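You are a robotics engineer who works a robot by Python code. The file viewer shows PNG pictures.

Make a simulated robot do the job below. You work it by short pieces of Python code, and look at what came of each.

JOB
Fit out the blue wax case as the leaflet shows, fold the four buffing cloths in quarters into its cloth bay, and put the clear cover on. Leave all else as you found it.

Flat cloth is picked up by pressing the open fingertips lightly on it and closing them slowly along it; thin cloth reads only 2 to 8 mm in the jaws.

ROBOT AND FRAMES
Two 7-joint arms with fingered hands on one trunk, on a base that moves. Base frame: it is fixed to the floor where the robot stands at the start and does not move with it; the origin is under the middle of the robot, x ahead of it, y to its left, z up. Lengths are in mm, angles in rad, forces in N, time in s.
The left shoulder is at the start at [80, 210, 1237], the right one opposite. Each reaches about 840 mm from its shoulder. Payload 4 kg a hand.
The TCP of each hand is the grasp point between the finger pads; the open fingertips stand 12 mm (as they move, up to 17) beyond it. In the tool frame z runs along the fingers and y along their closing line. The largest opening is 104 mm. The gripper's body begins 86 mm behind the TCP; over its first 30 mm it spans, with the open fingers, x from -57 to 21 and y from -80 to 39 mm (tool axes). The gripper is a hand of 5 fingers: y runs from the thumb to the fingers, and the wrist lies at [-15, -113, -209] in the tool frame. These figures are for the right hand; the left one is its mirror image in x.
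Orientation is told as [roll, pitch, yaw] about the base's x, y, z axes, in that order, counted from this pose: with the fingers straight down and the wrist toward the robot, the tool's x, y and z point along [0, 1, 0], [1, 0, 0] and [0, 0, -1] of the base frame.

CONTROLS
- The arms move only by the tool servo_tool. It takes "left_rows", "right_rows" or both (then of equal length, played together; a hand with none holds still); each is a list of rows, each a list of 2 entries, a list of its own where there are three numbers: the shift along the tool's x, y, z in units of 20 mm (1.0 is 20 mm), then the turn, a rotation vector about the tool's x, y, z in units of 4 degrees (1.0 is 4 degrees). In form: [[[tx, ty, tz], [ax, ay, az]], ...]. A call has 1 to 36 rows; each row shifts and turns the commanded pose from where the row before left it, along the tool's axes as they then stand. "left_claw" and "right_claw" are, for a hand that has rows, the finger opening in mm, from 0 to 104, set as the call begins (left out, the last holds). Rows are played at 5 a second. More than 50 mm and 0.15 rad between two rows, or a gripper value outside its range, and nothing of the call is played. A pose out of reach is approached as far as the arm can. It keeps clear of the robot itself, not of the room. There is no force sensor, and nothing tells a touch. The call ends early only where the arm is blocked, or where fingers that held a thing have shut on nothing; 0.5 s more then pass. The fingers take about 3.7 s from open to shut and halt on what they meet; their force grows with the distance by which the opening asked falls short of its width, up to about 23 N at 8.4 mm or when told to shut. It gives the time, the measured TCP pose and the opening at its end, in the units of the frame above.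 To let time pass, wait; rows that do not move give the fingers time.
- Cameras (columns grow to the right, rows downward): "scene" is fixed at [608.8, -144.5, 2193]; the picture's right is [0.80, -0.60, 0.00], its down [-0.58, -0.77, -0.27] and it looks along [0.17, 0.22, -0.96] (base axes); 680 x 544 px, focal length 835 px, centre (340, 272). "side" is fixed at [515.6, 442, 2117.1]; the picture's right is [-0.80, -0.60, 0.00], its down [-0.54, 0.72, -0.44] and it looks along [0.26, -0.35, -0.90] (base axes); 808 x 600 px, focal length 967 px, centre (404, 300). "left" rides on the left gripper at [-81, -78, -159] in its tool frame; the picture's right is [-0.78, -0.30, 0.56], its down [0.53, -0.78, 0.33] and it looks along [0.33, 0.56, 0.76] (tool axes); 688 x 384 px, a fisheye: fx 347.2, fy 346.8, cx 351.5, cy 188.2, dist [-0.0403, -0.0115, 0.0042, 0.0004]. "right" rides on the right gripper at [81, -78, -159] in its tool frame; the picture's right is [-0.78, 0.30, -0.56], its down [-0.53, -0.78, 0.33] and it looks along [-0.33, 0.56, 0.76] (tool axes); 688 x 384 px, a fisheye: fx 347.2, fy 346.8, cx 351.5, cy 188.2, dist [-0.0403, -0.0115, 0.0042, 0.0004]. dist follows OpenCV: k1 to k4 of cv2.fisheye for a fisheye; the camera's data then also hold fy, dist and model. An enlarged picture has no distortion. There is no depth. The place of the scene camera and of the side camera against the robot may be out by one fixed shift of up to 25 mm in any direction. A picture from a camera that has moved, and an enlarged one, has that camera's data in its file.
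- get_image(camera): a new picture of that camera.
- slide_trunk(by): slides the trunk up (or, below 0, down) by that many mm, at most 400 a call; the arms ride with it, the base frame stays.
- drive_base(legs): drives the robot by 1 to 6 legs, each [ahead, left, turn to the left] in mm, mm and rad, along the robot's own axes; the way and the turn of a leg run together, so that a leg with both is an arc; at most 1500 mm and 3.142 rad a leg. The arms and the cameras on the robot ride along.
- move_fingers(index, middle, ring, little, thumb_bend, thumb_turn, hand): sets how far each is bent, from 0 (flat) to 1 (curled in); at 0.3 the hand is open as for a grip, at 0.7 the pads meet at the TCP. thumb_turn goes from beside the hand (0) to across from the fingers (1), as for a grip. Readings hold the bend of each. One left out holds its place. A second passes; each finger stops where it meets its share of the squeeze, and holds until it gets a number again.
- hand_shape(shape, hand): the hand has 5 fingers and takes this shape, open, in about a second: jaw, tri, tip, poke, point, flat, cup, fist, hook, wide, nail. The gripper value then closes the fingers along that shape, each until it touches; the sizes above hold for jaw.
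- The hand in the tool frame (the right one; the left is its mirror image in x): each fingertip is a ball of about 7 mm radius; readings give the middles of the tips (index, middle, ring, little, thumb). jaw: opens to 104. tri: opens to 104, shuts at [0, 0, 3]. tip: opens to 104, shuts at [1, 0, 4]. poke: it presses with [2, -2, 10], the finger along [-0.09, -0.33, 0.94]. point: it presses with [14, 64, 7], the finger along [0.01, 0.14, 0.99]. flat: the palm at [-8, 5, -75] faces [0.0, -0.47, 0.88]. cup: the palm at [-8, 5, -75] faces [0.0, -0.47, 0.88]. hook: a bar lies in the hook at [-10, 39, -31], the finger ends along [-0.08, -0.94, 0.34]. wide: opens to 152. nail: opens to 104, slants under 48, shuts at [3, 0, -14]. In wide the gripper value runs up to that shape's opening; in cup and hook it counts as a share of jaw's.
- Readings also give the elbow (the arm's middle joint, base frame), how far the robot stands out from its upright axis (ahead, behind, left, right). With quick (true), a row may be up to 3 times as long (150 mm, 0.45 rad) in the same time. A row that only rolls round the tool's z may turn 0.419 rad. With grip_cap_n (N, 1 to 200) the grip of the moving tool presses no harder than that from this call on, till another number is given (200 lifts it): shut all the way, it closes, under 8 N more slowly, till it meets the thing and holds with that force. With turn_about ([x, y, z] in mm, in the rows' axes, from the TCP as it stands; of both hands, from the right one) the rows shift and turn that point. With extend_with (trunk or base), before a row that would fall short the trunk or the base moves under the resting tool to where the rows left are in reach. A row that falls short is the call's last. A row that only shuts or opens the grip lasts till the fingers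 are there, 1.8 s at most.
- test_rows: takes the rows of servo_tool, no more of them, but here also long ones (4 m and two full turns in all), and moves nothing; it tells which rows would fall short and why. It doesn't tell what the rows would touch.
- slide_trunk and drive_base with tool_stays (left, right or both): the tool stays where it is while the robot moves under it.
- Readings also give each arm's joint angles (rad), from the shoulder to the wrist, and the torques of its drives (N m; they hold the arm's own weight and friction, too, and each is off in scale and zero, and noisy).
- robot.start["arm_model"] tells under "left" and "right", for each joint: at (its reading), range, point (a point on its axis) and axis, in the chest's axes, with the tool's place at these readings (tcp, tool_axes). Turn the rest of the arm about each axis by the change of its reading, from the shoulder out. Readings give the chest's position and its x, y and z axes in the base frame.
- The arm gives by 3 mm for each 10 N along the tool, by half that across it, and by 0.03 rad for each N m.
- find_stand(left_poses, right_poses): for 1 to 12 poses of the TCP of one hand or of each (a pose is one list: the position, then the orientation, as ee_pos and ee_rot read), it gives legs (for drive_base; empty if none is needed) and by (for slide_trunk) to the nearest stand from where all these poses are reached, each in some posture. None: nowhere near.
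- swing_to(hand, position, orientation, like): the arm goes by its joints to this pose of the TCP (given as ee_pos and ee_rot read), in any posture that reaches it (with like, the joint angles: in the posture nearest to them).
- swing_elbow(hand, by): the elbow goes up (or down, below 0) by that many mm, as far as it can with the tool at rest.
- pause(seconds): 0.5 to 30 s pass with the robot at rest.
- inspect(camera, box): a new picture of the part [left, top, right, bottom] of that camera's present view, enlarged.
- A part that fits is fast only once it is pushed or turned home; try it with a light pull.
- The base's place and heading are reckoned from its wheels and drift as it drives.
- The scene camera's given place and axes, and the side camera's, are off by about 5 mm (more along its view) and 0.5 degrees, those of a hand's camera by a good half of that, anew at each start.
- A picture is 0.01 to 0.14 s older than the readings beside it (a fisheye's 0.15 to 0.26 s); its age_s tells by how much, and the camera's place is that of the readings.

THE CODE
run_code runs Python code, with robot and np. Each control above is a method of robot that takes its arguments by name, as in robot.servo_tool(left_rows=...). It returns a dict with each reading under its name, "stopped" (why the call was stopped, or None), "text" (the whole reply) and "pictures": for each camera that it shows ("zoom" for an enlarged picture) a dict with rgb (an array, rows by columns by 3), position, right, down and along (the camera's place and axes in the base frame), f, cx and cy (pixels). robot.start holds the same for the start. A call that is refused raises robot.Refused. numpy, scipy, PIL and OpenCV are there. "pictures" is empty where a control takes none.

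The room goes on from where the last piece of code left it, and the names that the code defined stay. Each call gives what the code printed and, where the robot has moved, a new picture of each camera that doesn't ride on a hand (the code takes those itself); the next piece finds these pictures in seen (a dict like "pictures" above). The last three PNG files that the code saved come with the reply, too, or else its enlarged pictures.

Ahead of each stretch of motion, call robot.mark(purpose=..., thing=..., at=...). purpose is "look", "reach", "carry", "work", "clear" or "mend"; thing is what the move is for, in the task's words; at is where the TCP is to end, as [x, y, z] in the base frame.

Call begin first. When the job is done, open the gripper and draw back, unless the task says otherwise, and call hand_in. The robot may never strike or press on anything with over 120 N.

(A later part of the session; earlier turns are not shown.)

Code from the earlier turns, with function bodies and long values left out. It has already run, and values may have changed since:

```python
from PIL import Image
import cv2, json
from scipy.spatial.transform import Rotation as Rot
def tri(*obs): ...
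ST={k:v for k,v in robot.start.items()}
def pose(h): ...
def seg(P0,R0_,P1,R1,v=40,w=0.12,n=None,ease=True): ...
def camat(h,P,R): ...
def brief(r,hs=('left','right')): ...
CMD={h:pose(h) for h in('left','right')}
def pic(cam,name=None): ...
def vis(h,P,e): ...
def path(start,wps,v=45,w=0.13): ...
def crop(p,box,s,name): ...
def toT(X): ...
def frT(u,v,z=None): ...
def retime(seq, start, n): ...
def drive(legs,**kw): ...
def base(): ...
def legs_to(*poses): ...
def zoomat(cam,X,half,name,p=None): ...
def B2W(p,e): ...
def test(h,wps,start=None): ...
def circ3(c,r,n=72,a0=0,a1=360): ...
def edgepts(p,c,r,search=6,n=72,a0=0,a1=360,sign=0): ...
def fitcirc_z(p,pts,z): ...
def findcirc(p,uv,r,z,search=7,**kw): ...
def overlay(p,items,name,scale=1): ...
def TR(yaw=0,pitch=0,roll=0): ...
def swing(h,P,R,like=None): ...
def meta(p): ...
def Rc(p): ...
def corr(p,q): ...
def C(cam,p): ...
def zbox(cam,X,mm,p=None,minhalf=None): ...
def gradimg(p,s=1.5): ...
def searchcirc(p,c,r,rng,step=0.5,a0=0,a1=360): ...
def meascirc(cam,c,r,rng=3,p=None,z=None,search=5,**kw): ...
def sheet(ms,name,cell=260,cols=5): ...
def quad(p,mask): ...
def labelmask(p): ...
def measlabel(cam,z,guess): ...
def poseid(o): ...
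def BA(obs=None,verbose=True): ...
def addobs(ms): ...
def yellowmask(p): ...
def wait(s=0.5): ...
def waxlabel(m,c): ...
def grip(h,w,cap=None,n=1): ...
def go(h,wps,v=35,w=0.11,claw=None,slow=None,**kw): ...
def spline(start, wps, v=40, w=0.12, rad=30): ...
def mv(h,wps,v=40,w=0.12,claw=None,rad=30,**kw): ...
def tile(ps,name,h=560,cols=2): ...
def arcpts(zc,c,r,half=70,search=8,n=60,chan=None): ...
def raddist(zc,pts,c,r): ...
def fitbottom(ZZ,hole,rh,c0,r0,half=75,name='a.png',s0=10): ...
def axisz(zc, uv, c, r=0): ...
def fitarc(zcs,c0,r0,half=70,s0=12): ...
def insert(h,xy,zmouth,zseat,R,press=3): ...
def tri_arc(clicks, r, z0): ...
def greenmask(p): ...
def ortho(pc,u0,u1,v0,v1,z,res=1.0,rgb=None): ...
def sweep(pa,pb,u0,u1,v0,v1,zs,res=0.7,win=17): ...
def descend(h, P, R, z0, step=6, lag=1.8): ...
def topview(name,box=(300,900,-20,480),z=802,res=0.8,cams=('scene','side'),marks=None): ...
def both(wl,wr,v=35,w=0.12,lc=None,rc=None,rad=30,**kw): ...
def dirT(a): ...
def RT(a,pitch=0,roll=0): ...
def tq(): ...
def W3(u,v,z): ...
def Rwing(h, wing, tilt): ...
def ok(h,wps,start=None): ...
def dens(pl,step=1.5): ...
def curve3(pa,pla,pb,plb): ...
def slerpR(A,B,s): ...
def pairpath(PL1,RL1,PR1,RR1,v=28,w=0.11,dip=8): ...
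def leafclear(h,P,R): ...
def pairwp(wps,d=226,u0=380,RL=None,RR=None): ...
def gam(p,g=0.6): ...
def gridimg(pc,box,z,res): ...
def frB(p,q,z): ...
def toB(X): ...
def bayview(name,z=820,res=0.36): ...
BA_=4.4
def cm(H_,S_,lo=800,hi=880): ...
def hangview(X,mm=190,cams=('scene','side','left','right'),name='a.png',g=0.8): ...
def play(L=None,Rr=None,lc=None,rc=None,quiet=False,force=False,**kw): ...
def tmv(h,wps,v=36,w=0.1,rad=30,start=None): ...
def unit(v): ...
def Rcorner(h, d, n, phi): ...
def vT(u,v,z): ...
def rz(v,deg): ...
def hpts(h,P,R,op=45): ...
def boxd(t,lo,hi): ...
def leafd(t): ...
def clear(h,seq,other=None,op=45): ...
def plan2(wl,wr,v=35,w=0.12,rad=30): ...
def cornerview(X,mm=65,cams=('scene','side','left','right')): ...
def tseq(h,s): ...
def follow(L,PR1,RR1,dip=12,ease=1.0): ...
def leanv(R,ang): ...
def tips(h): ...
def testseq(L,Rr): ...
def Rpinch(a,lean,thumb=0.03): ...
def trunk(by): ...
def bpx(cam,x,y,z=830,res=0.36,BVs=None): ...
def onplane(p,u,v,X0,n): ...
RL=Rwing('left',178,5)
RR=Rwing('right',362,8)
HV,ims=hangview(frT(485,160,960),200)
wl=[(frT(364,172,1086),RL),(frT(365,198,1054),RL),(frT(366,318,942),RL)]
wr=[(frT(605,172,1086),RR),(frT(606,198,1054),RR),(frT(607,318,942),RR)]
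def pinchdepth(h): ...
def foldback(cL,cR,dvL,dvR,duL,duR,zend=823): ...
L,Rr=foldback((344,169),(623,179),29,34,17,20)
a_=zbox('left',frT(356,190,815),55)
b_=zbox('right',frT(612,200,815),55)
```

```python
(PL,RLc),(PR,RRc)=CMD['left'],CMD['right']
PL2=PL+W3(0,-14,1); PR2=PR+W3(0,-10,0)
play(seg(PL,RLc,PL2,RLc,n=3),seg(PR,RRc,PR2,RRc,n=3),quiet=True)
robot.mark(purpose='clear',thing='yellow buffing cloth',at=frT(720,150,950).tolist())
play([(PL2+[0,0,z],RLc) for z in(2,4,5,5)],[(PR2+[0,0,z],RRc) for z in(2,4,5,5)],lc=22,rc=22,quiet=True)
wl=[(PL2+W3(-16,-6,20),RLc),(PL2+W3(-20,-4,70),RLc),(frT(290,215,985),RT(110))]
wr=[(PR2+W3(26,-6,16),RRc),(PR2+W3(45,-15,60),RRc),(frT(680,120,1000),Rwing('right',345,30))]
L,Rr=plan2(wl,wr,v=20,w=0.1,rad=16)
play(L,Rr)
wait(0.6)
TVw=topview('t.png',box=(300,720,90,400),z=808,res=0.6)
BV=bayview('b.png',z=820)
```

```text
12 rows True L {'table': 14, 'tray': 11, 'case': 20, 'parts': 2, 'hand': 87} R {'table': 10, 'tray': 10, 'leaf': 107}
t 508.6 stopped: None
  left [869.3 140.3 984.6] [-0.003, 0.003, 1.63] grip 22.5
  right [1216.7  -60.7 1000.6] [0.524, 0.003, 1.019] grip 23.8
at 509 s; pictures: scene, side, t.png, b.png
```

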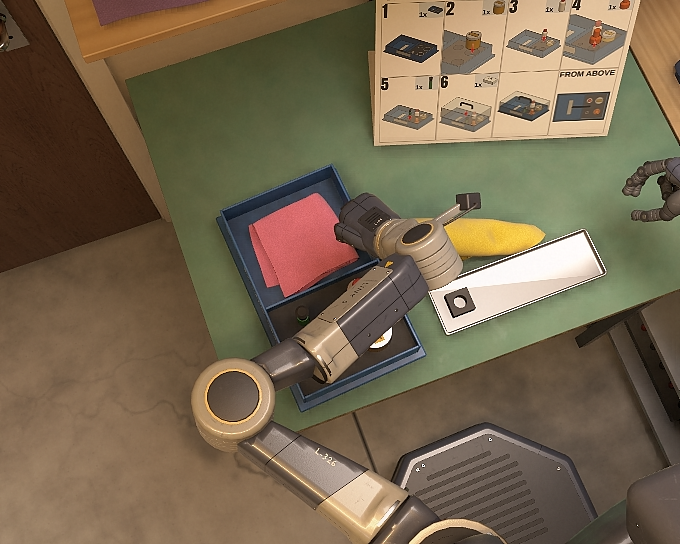

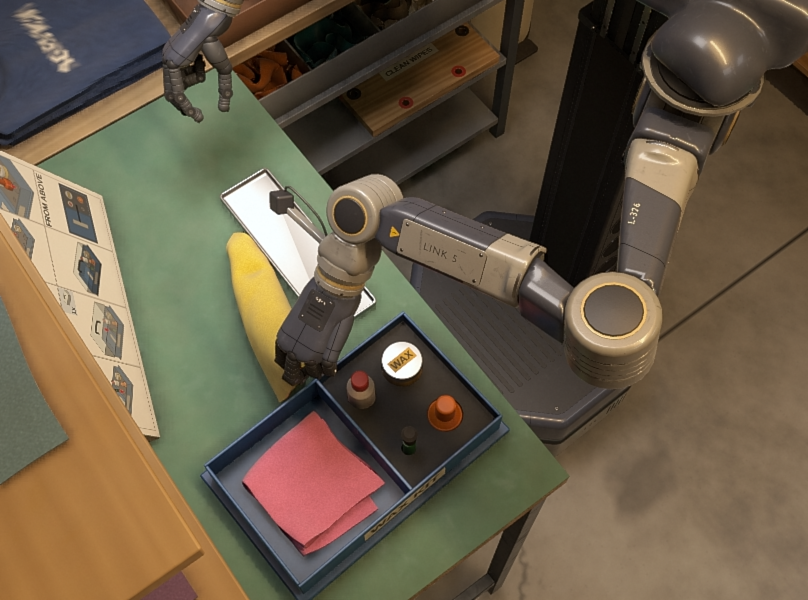

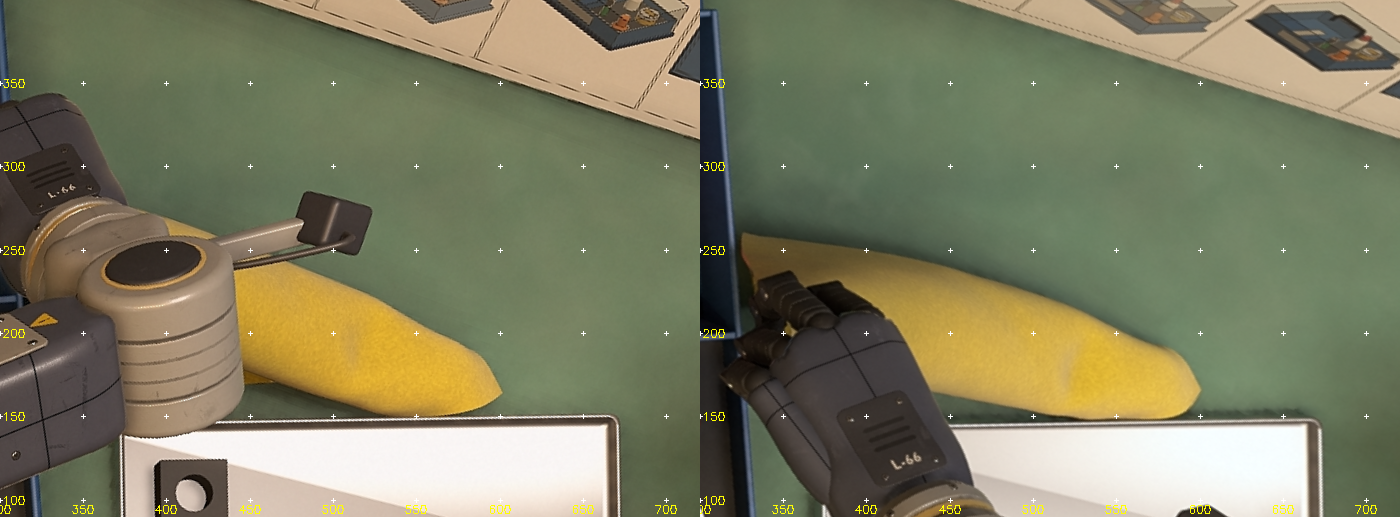

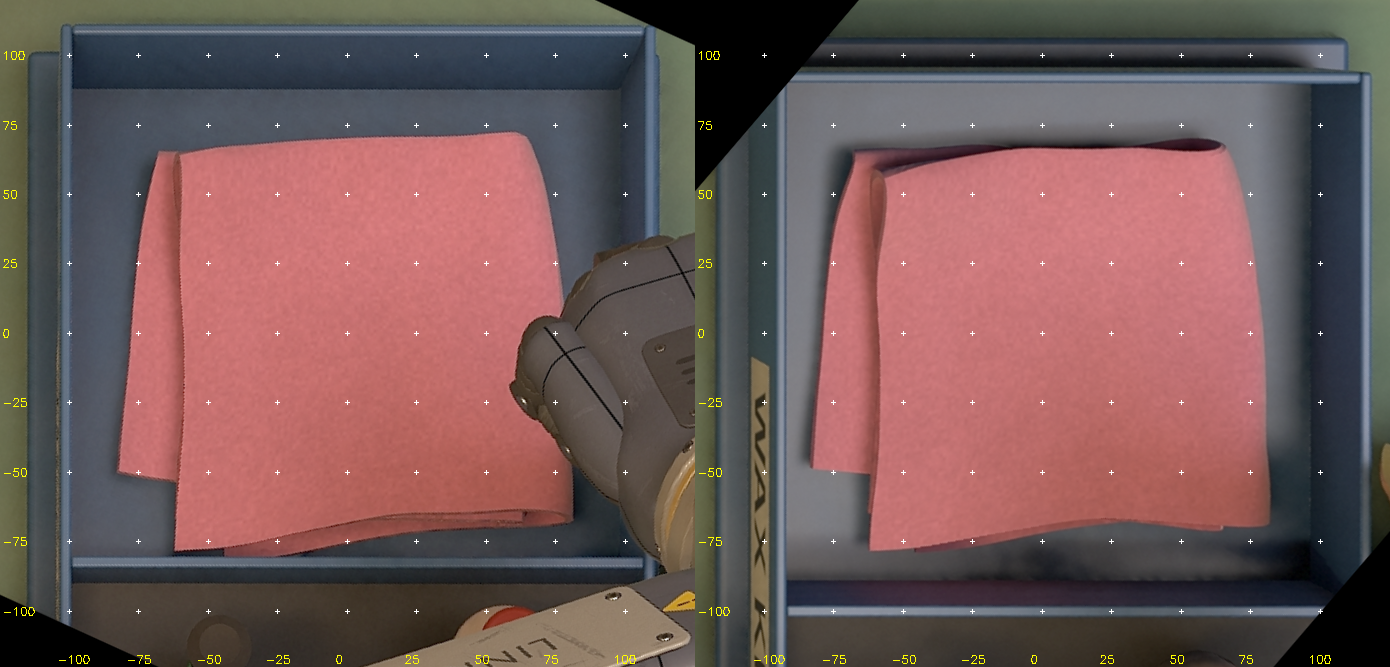

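```python
HV,ims=hangview(frT(440,210,830),170)
Image.fromarray(ims[0]).save('a.png');Image.fromarray(ims[1]).save('b.png');Image.fromarray(np.hstack(ims[2:])).save('c.png')
print(ST['left_fingertips'],ST['right_fingertips'])
```

```text
[[-9.4, 18.1, 4.3], [9.3, 18.1, 3.9], [24.8, -7.2, -54.8], [35.6, -8.3, -62.0], [-0.5, -19.3, 2.9]] [[8.2, 19.0, 4.0], [-9.1, 19.2, 4.1], [-25.3, -7.5, -55.5], [-36.2, -8.6, -62.2], [0.4, -19.1, 3.5]]
at 509 s; pictures: a.png, b.png, c.png
```

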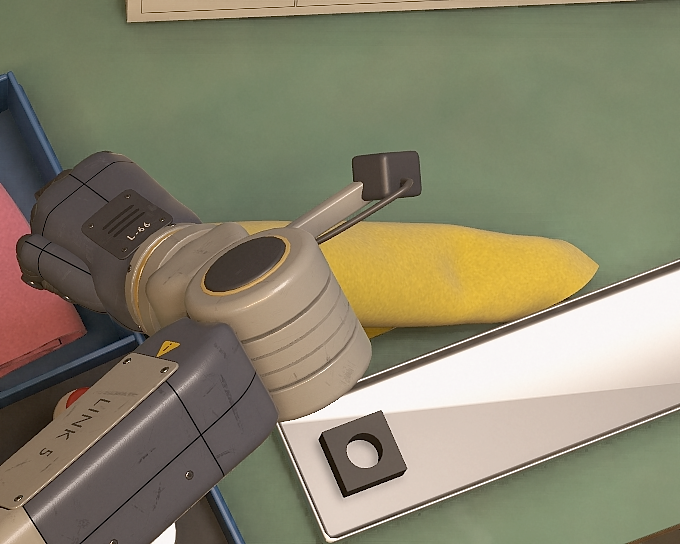

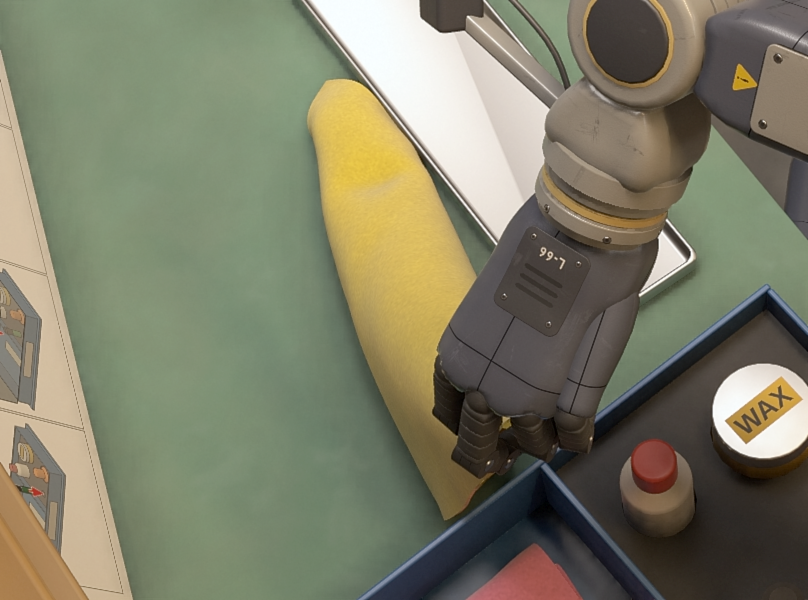

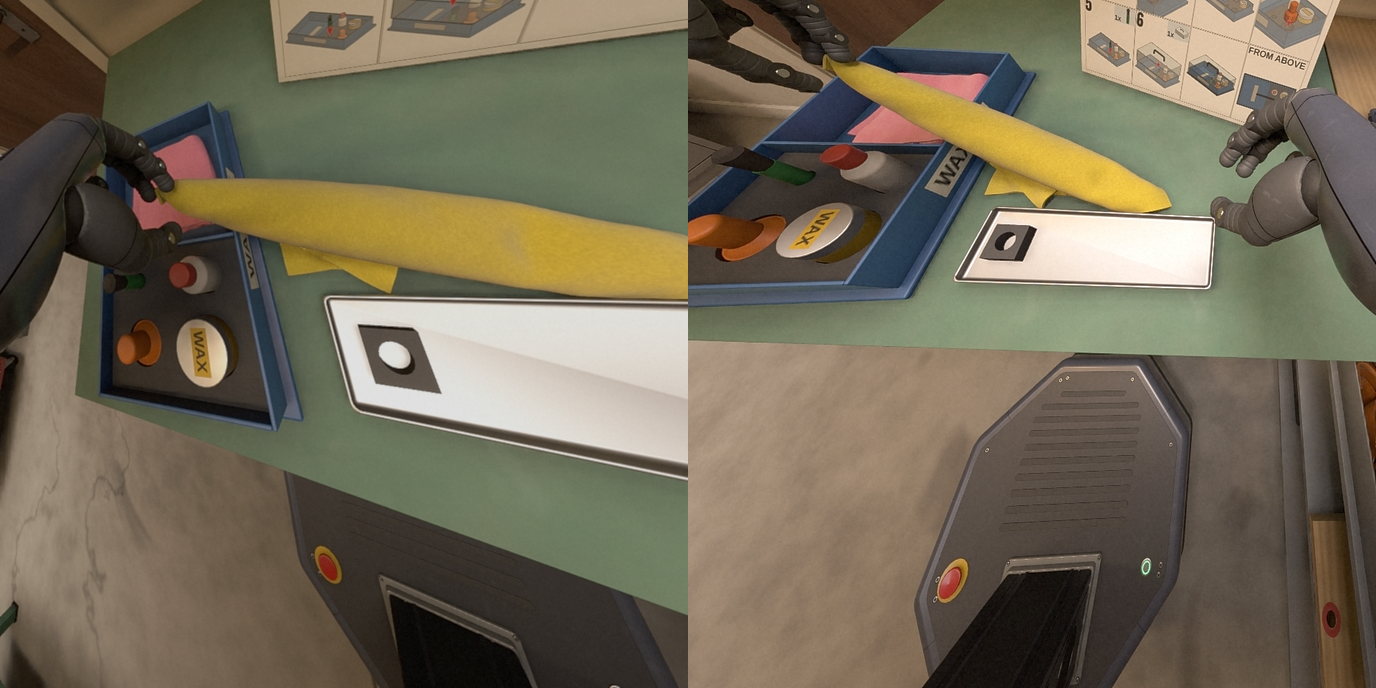

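```python
P_,Rm=pose('left'); Xf=P_+Rm@np.array([0,18,2.])
Z3=cornerview(Xf,28)
```

```text
at 509 s; pictures: a.png, b.png
```

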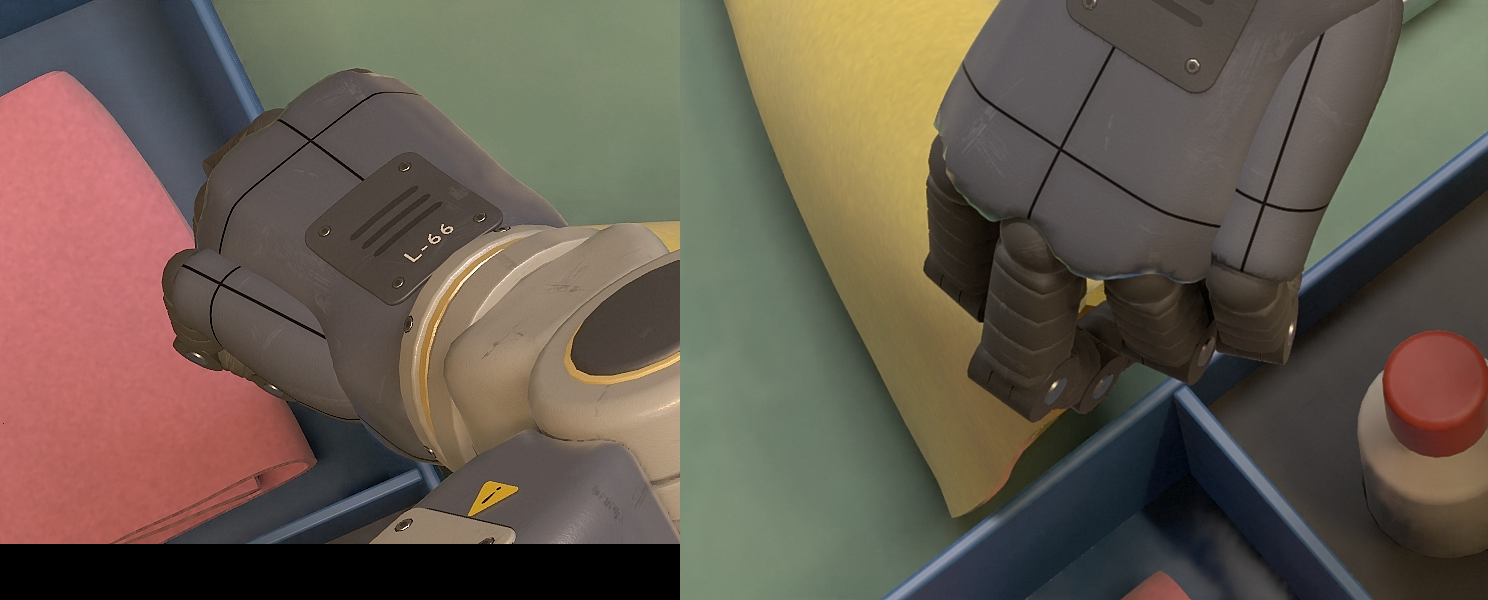

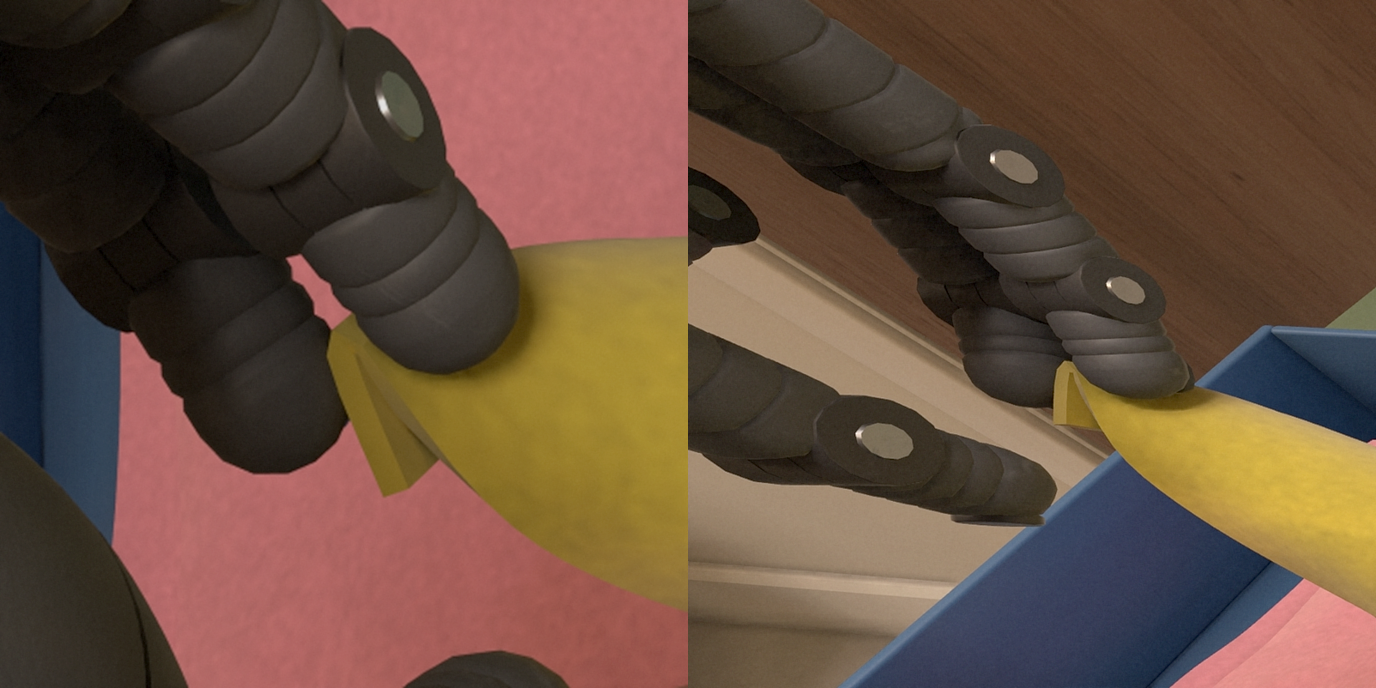

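```python
robot.mark(purpose='mend',thing='yellow buffing cloth: hang it by one corner again',at=frT(400,215,1200).tolist())
play([(CMD['left'][0]+W3(4*k,0,0),CMD['left'][1]) for k in(1,2,3,4)],None,lc=0,grip_cap_n=10)
print(ST['left_fingertips'])
L,Rr=plan2([(frT(380,212,1080),RT(80)),(frT(400,215,1200),RT(50))],[(frT(650,140,1020),Rwing('right',345,50))],v=24,w=0.1,rad=50)
r=play(L,Rr,rc=36)
wait(2.0)
HV,ims=hangview(frT(410,215,1000),200)
Image.fromarray(ims[0]).save('a.png');Image.fromarray(ims[1]).save('b.png');Image.fromarray(np.hstack(ims[2:])).save('c.png')
```

```text
t 510.5 stopped: None
  left [885.2 136.1 984.2] [-0.003, 0.002, 1.63] grip 0.0
[[-9.6, 4.0, 4.1], [9.8, 4.9, 3.9], [24.8, -7.2, -54.8], [35.6, -8.3, -62.0], [0.5, -5.9, 2.5]]
12 rows True L {'case': 119, 'parts': 84} R {}
t 513.5 stopped: None
  left [ 974.5  109.2 1200.2] [-0.005, -0.002, 0.583] grip 0.0
  right [1194.7  -32.6 1020.2] [0.869, 0.0, 1.021] grip 35.1
at 515 s; pictures: scene, side, a.png, b.png, c.png
```

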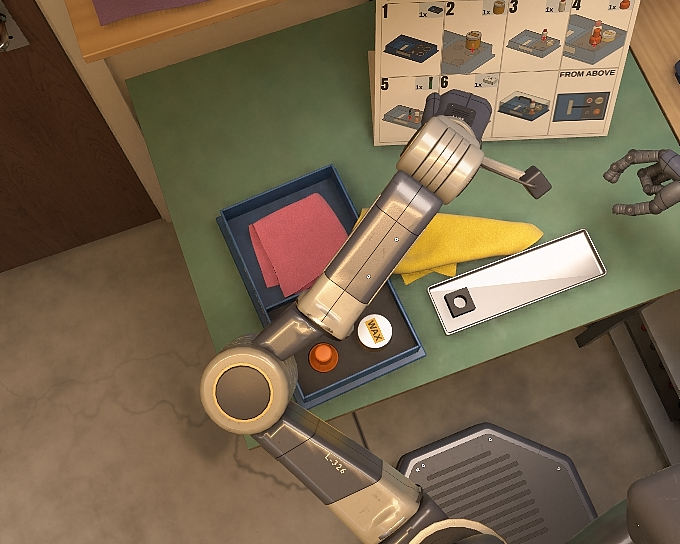

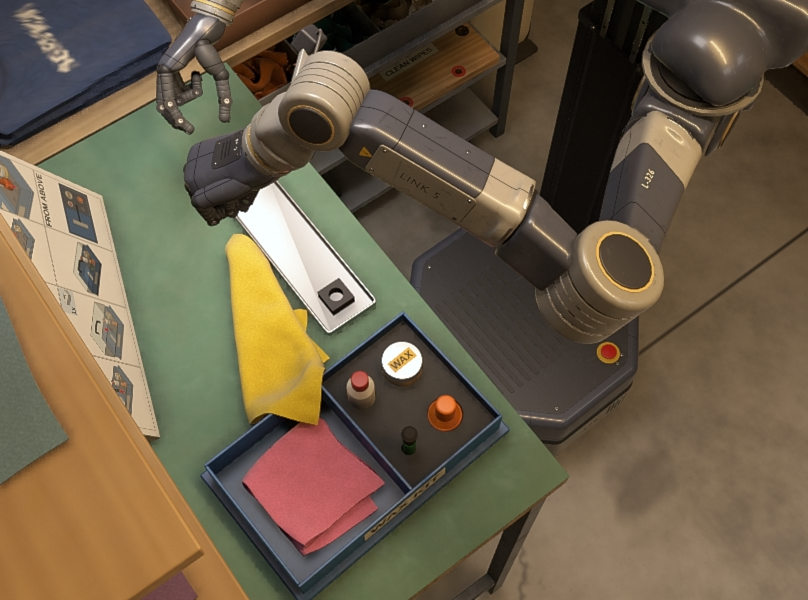

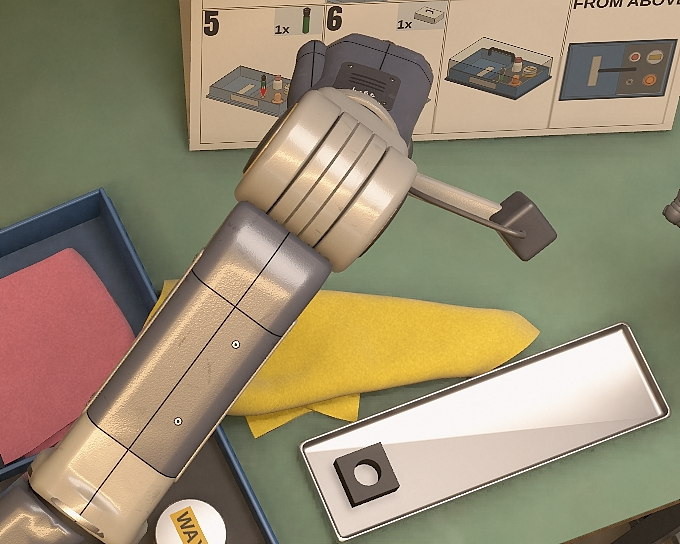

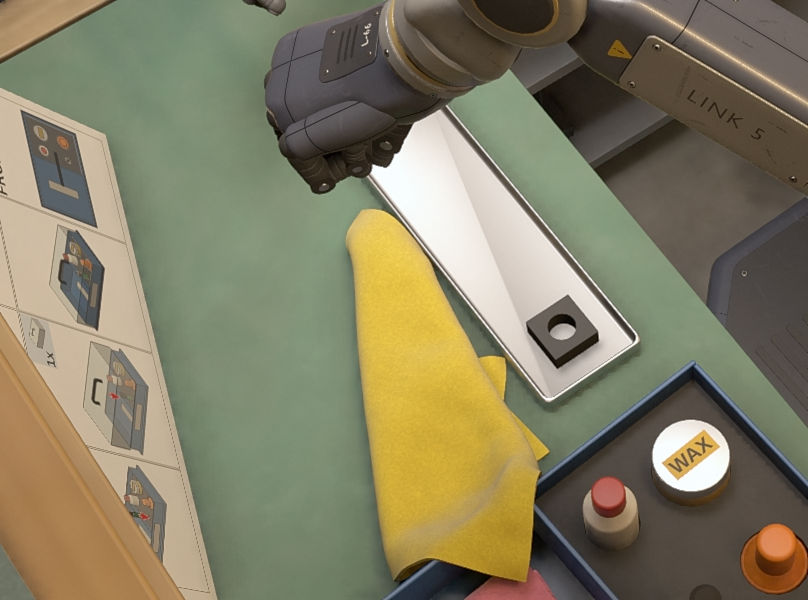

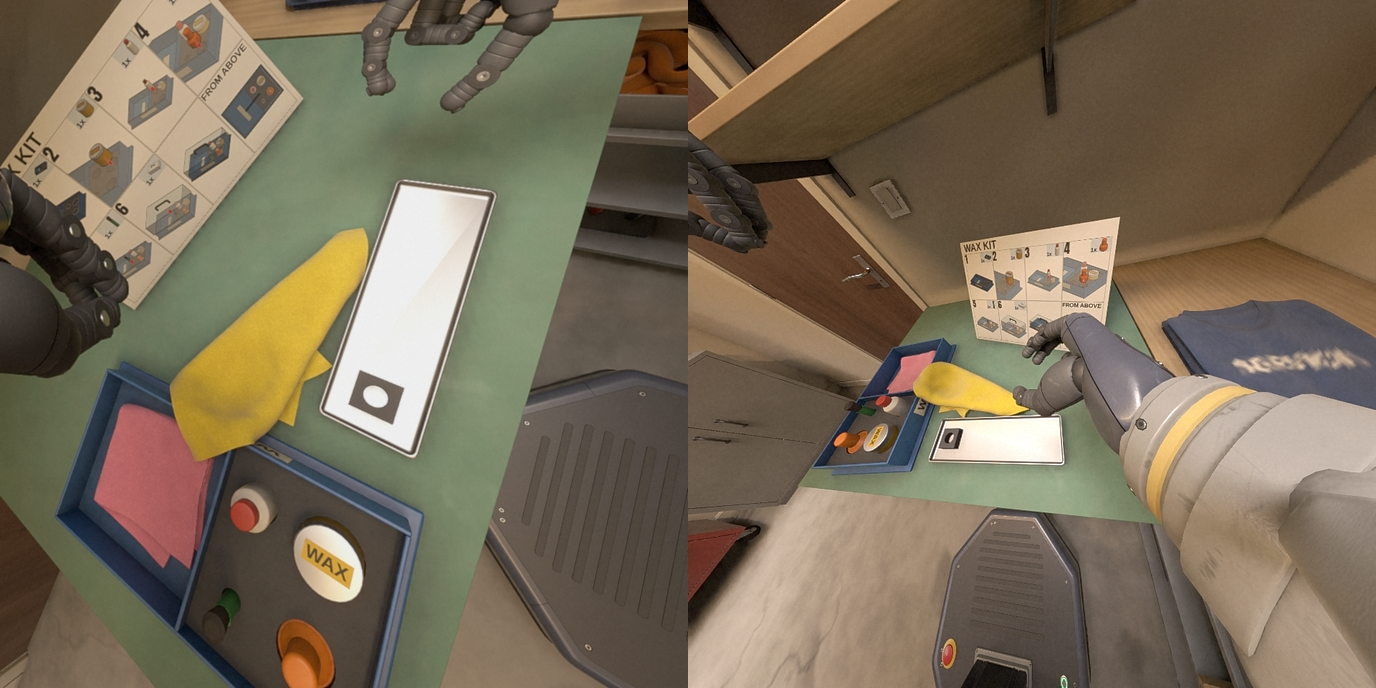

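```python
XB,e=tri((HV['side'],527,582),(HV['left'],197,461)); print(toT(XB),toB(XB),e)
Z2=cornerview(XB+W3(25,0,0),75)
```

```text
[253.26 239.28 843.13] [ 54.04 -57.04 843.13] [0.09 0.09]
at 515 s; pictures: a.png, b.png
```

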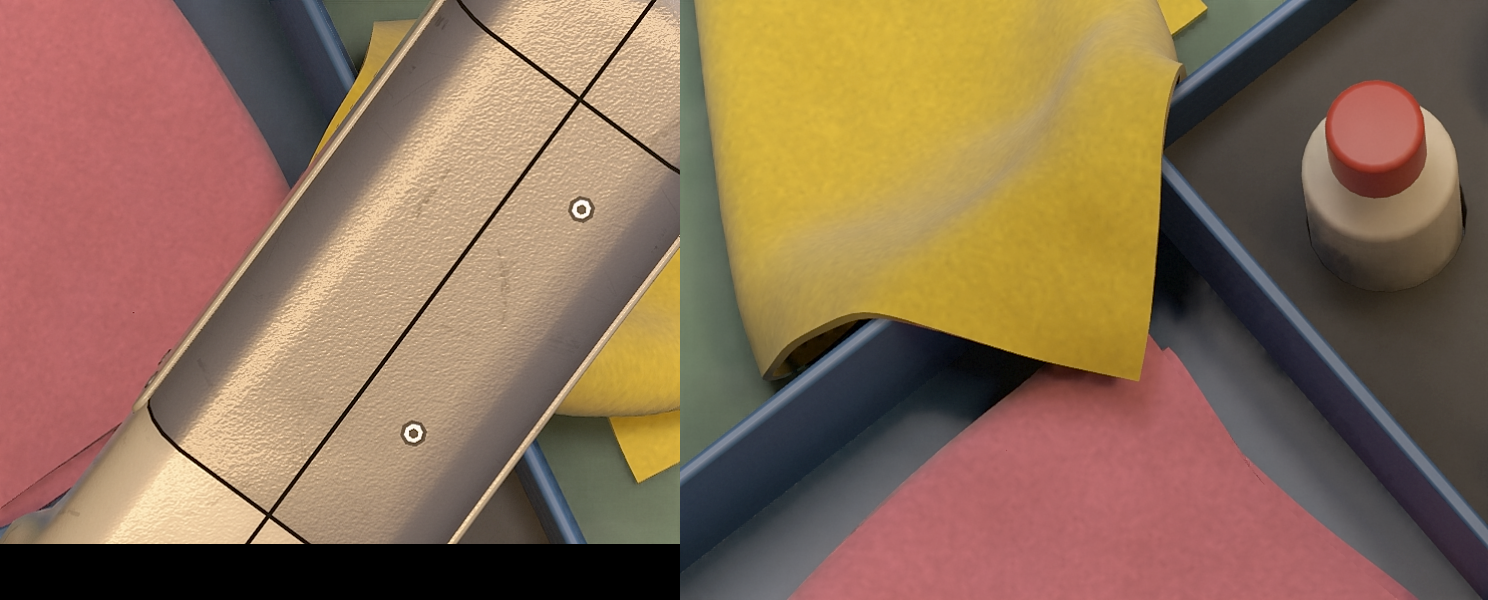

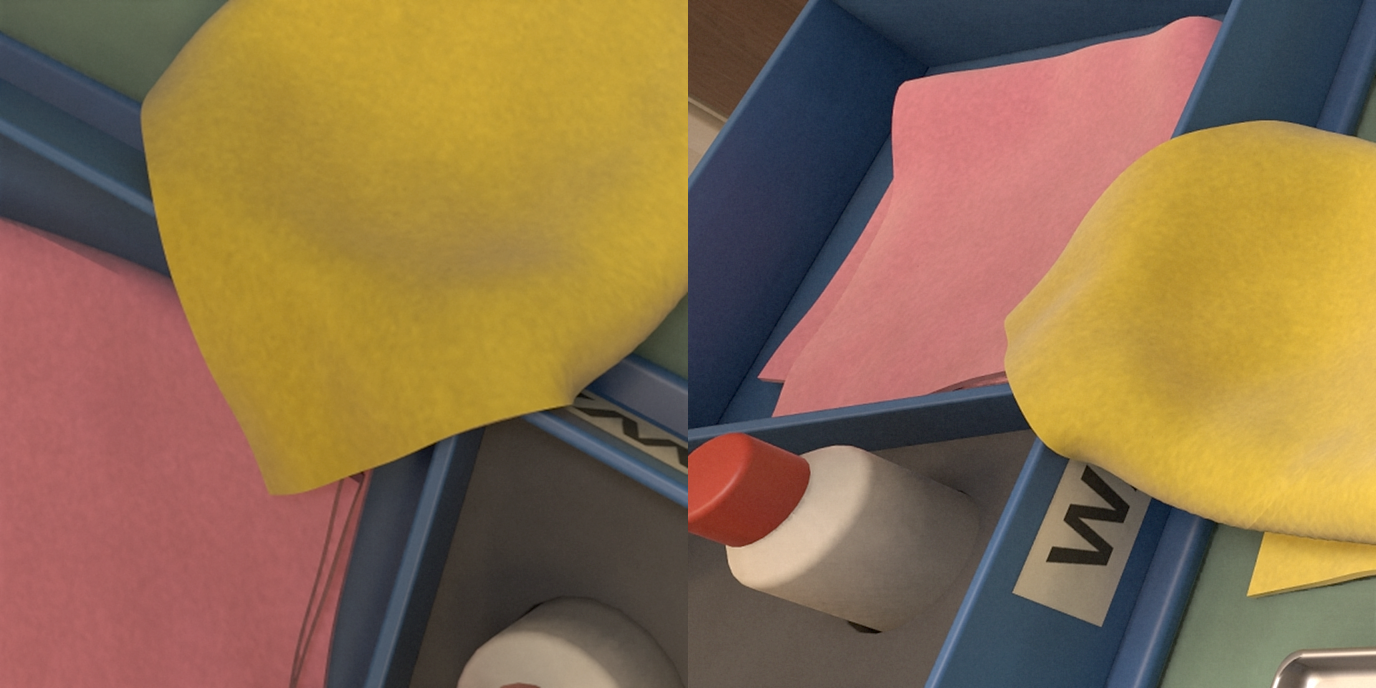

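```python
zs=np.arange(805,900,1.0)
Hh_,Sc=sweep(Z2['side'],Z2['left'],235,375,170,310,zs,res=0.35,win=35)
oB=ortho(Z2['left'],235,375,170,310,865,0.35).copy()
for q in range(-100,21,20):
    t=toT(frB(100.5,q,0)); cv2.circle(oB,(int((t[0]-235)/0.35),int((310-t[1])/0.35)),2,(255,0,0),-1)
im=np.hstack([gam({'rgb':oB},0.8),cm(Hh_,Sc+0.1,805,900)]); Image.fromarray(cv2.resize(im,None,fx=1.7,fy=1.7)).save('a.png')
for q in(-15,-30,-45,-60,-75,-90):
    row=[]
    for p in(65,78,90,100,112,125,140):
        t=toT(frB(p,q,0)); i,j=int((310-t[1])/0.35),int((t[0]-235)/0.35); row.append((int(np.median(Hh_[i-6:i+6,j-6:j+6])),round(float(Sc[i,j]),1)))
    print(q,row)
for t,d in curve3(Z2['left'],[(272,494),(240,425),(200,345),(168,270),(150,190),(141,110)],Z2['side'],[(460,381),(400,368),(320,345),(250,325),(190,313),(150,322),(110,345),(85,378)]): print(toB(frT(*t)).round(),round(d,1))
for t,d in curve3(Z2['left'],[(272,494),(350,475),(420,448),(500,420),(572,402)],Z2['side'],[(460,381),(468,330),(477,250),(482,170),(488,110),(497,62)]): print(toB(frT(*t)).round(),round(d,1))
```

```text
-15 [(829, 0.5), (840, 0.3), (851, 0.3), (865, 0.3), (860, 0.3), (850, 0.3), (832, 0.2)]
-30 [(829, 0.4), (843, 0.2), (863, 0.6), (865, 0.8), (864, 0.2), (894, 0.4), (823, 0.2)]
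-45 [(840, 0.3), (860, 0.3), (863, 0.5), (865, 0.8), (864, 0.2), (836, 0.2), (822, 0.3)]
-60 [(857, 0.5), (859, 0.7), (862, 0.4), (864, 0.7), (863, 0.3), (858, 0.2), (861, 0.3)]
-75 [(853, 0.2), (860, 0.5), (866, 0.5), (866, 0.6), (864, 0.3), (893, 0.2), (823, 0.4)]
-90 [(860, 0.7), (861, 0.8), (861, 0.5), (869, 0.7), (865, 0.4), (859, 0.2), (866, 0.2)]
[ 54. -56. 845.] 0.1
[ 65. -46. 851.] 0.1
[ 78. -34. 859.] 0.0
[ 92. -23. 866.] 0.0
[106. -12. 863.] 0.1
[118.   6. 839.] 0.1
[ 54. -56. 845.] 0.1
[ 70. -74. 856.] 0.0
[ 84. -88. 862.] 0.0
[  98. -103.  867.] 0.0
[ 108. -113.  859.] 1.8
at 515 s; pictures: a.png
```

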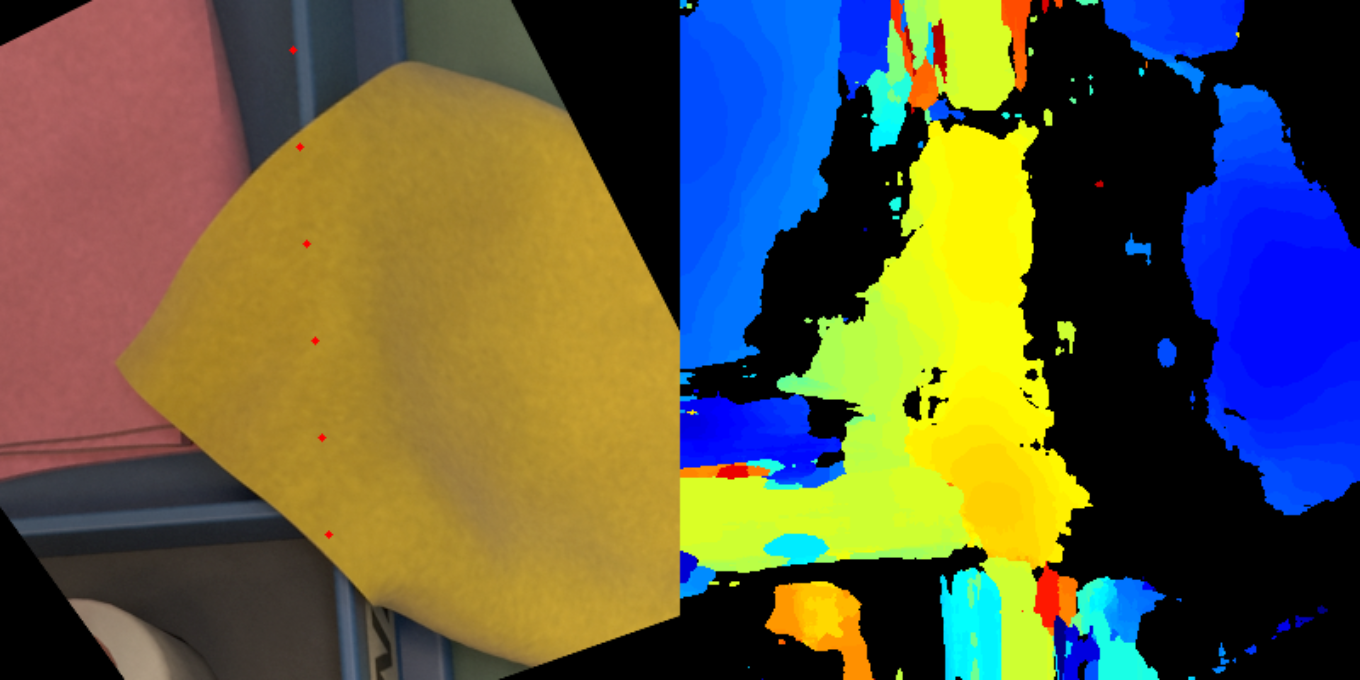

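```python
R=Rpinch(BA_+90,0,0.02); Pp=frB(98,-59,872.5)
s=spline(CMD['left'],[(frB(110,-60,960),R),(Pp+[0,0,25],R),(Pp+[0,0,7],R)],34,0.12,40); print(tseq('left',s),clear('left',s,[CMD['right']],40))
robot.mark(purpose='mend',thing='yellow buffing cloth: take its corner again',at=Pp.tolist())
play(s,None,lc=38)
T0={'left':np.array(ST['left_joint torques'])}
play(seg(*CMD['left'],Pp,R,n=3),None)
wait(0.5); tips('left'); print(np.array(ST['left_joint torques'])-T0['left'])
Z3=cornerview(Pp-[0,0,8],55)
```

```text
ok {'table': 64, 'tray': 101, 'case': 5, 'parts': 2}
t 518.0 stopped: None
  left [883.9 163.3 878.9] [-0.002, -0.017, 1.356] grip 38.0
t 518.9 stopped: None
  left [883.9 162.9 874. ] [-0.002, -0.019, 1.356] grip 38.2
left [296.1 239.7 873.8] cmd z 872.5 grip 38.5 [[302.7, 266.8, 870.3], [286.5, 265.1, 870.1], [297.9, 212.4, 870.6]]
[ 0.22 -1.34 -1.38 -0.65  0.3  -0.1  -0.07]
at 519 s; pictures: scene, side, a.png, b.png
```

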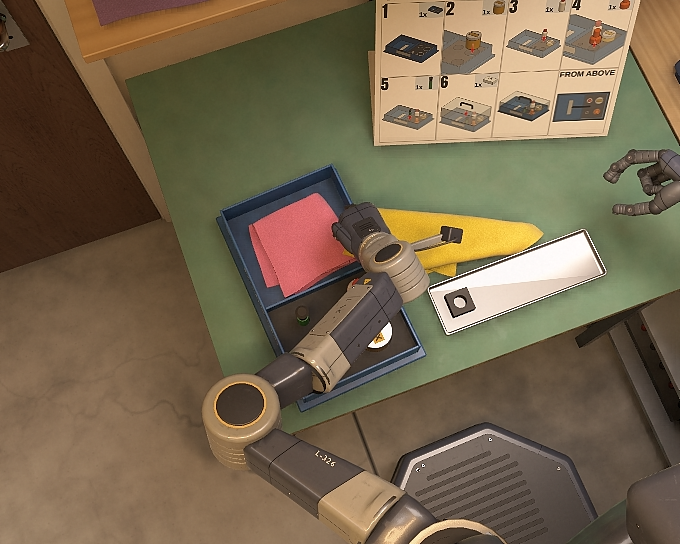

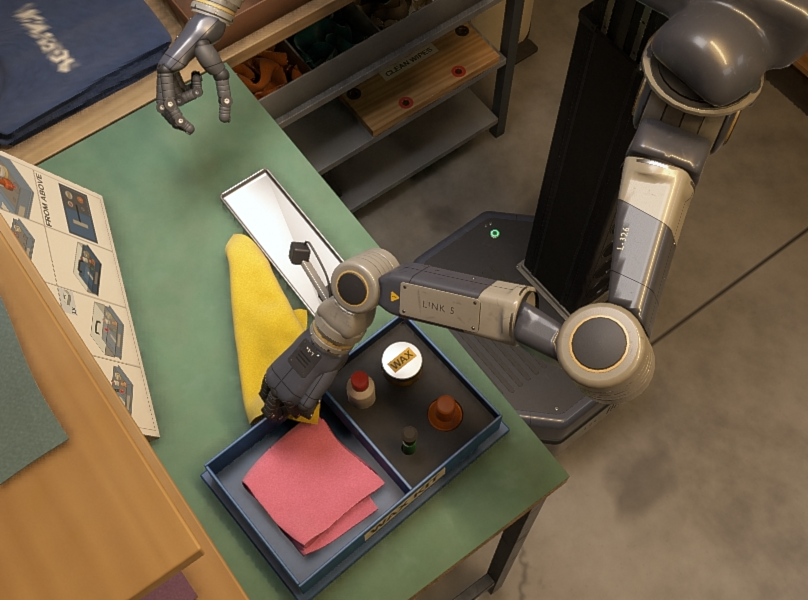

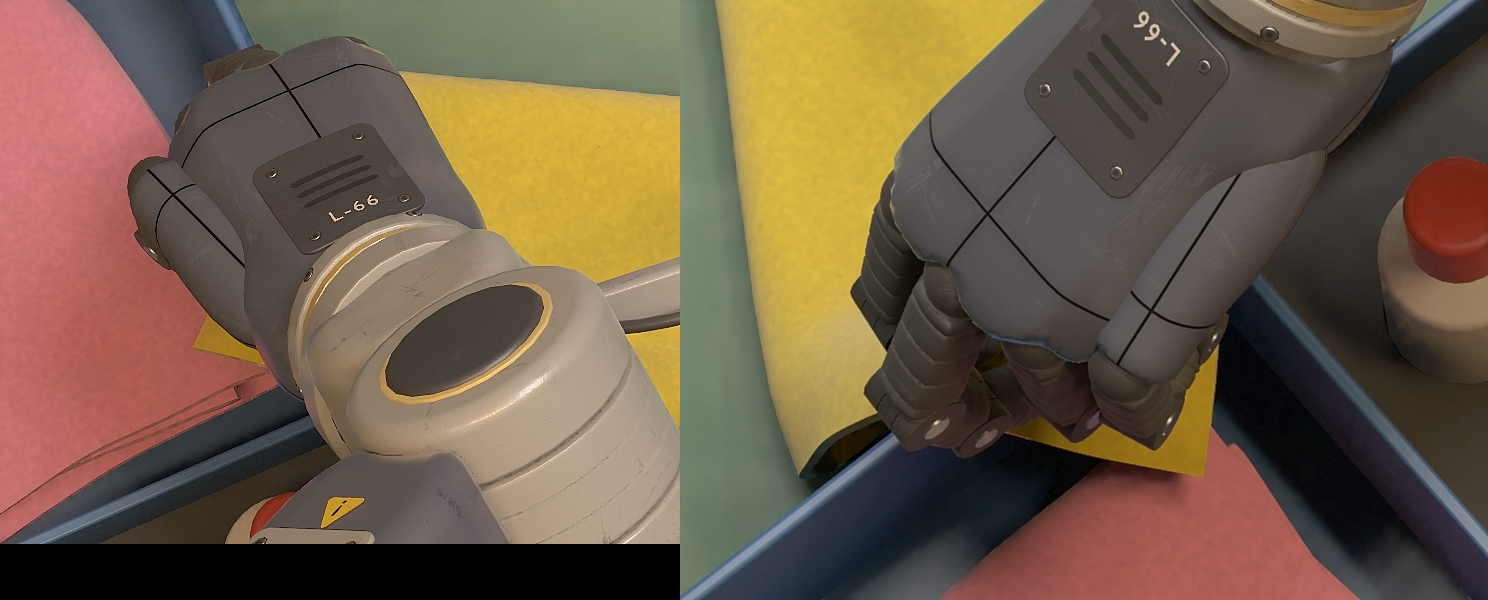

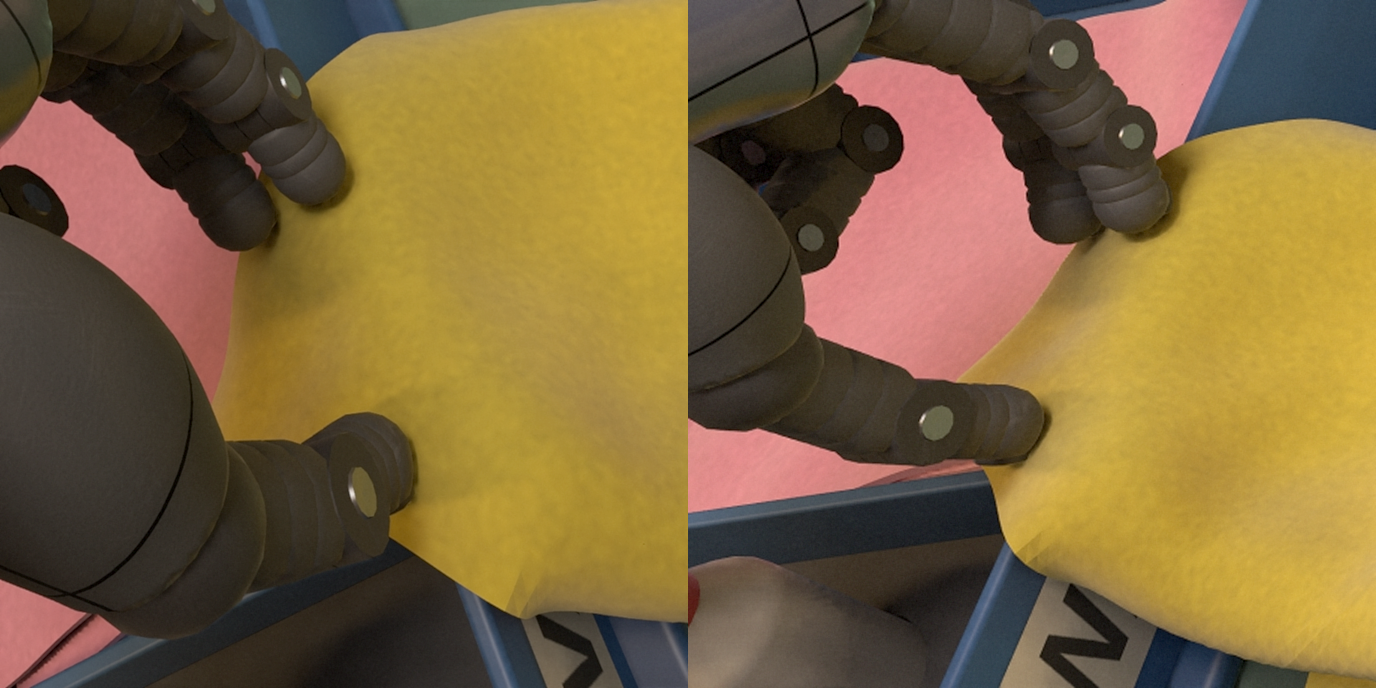

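```python
grip('left',0,cap=15,n=7)
wait(0.5); tips('left')
Z3=cornerview(Pp-[0,0,8],55)
```

```text
t 523.1 None grip 0.0 [[-8.5, 0.1, 4.0], [10.1, -0.5, 4.4], [24.9, -4.8, -65.0], [38.1, -6.5, -69.8], [0.4, -3.4, 2.2]]
left [296.25 239.54 872.8 ] cmd z 872.5 grip 0.0 [[304.7, 240.3, 868.8], [286.2, 238.4, 868.4], [296.1, 236.2, 870.5]]
at 524 s; pictures: scene, side, a.png, b.png
```

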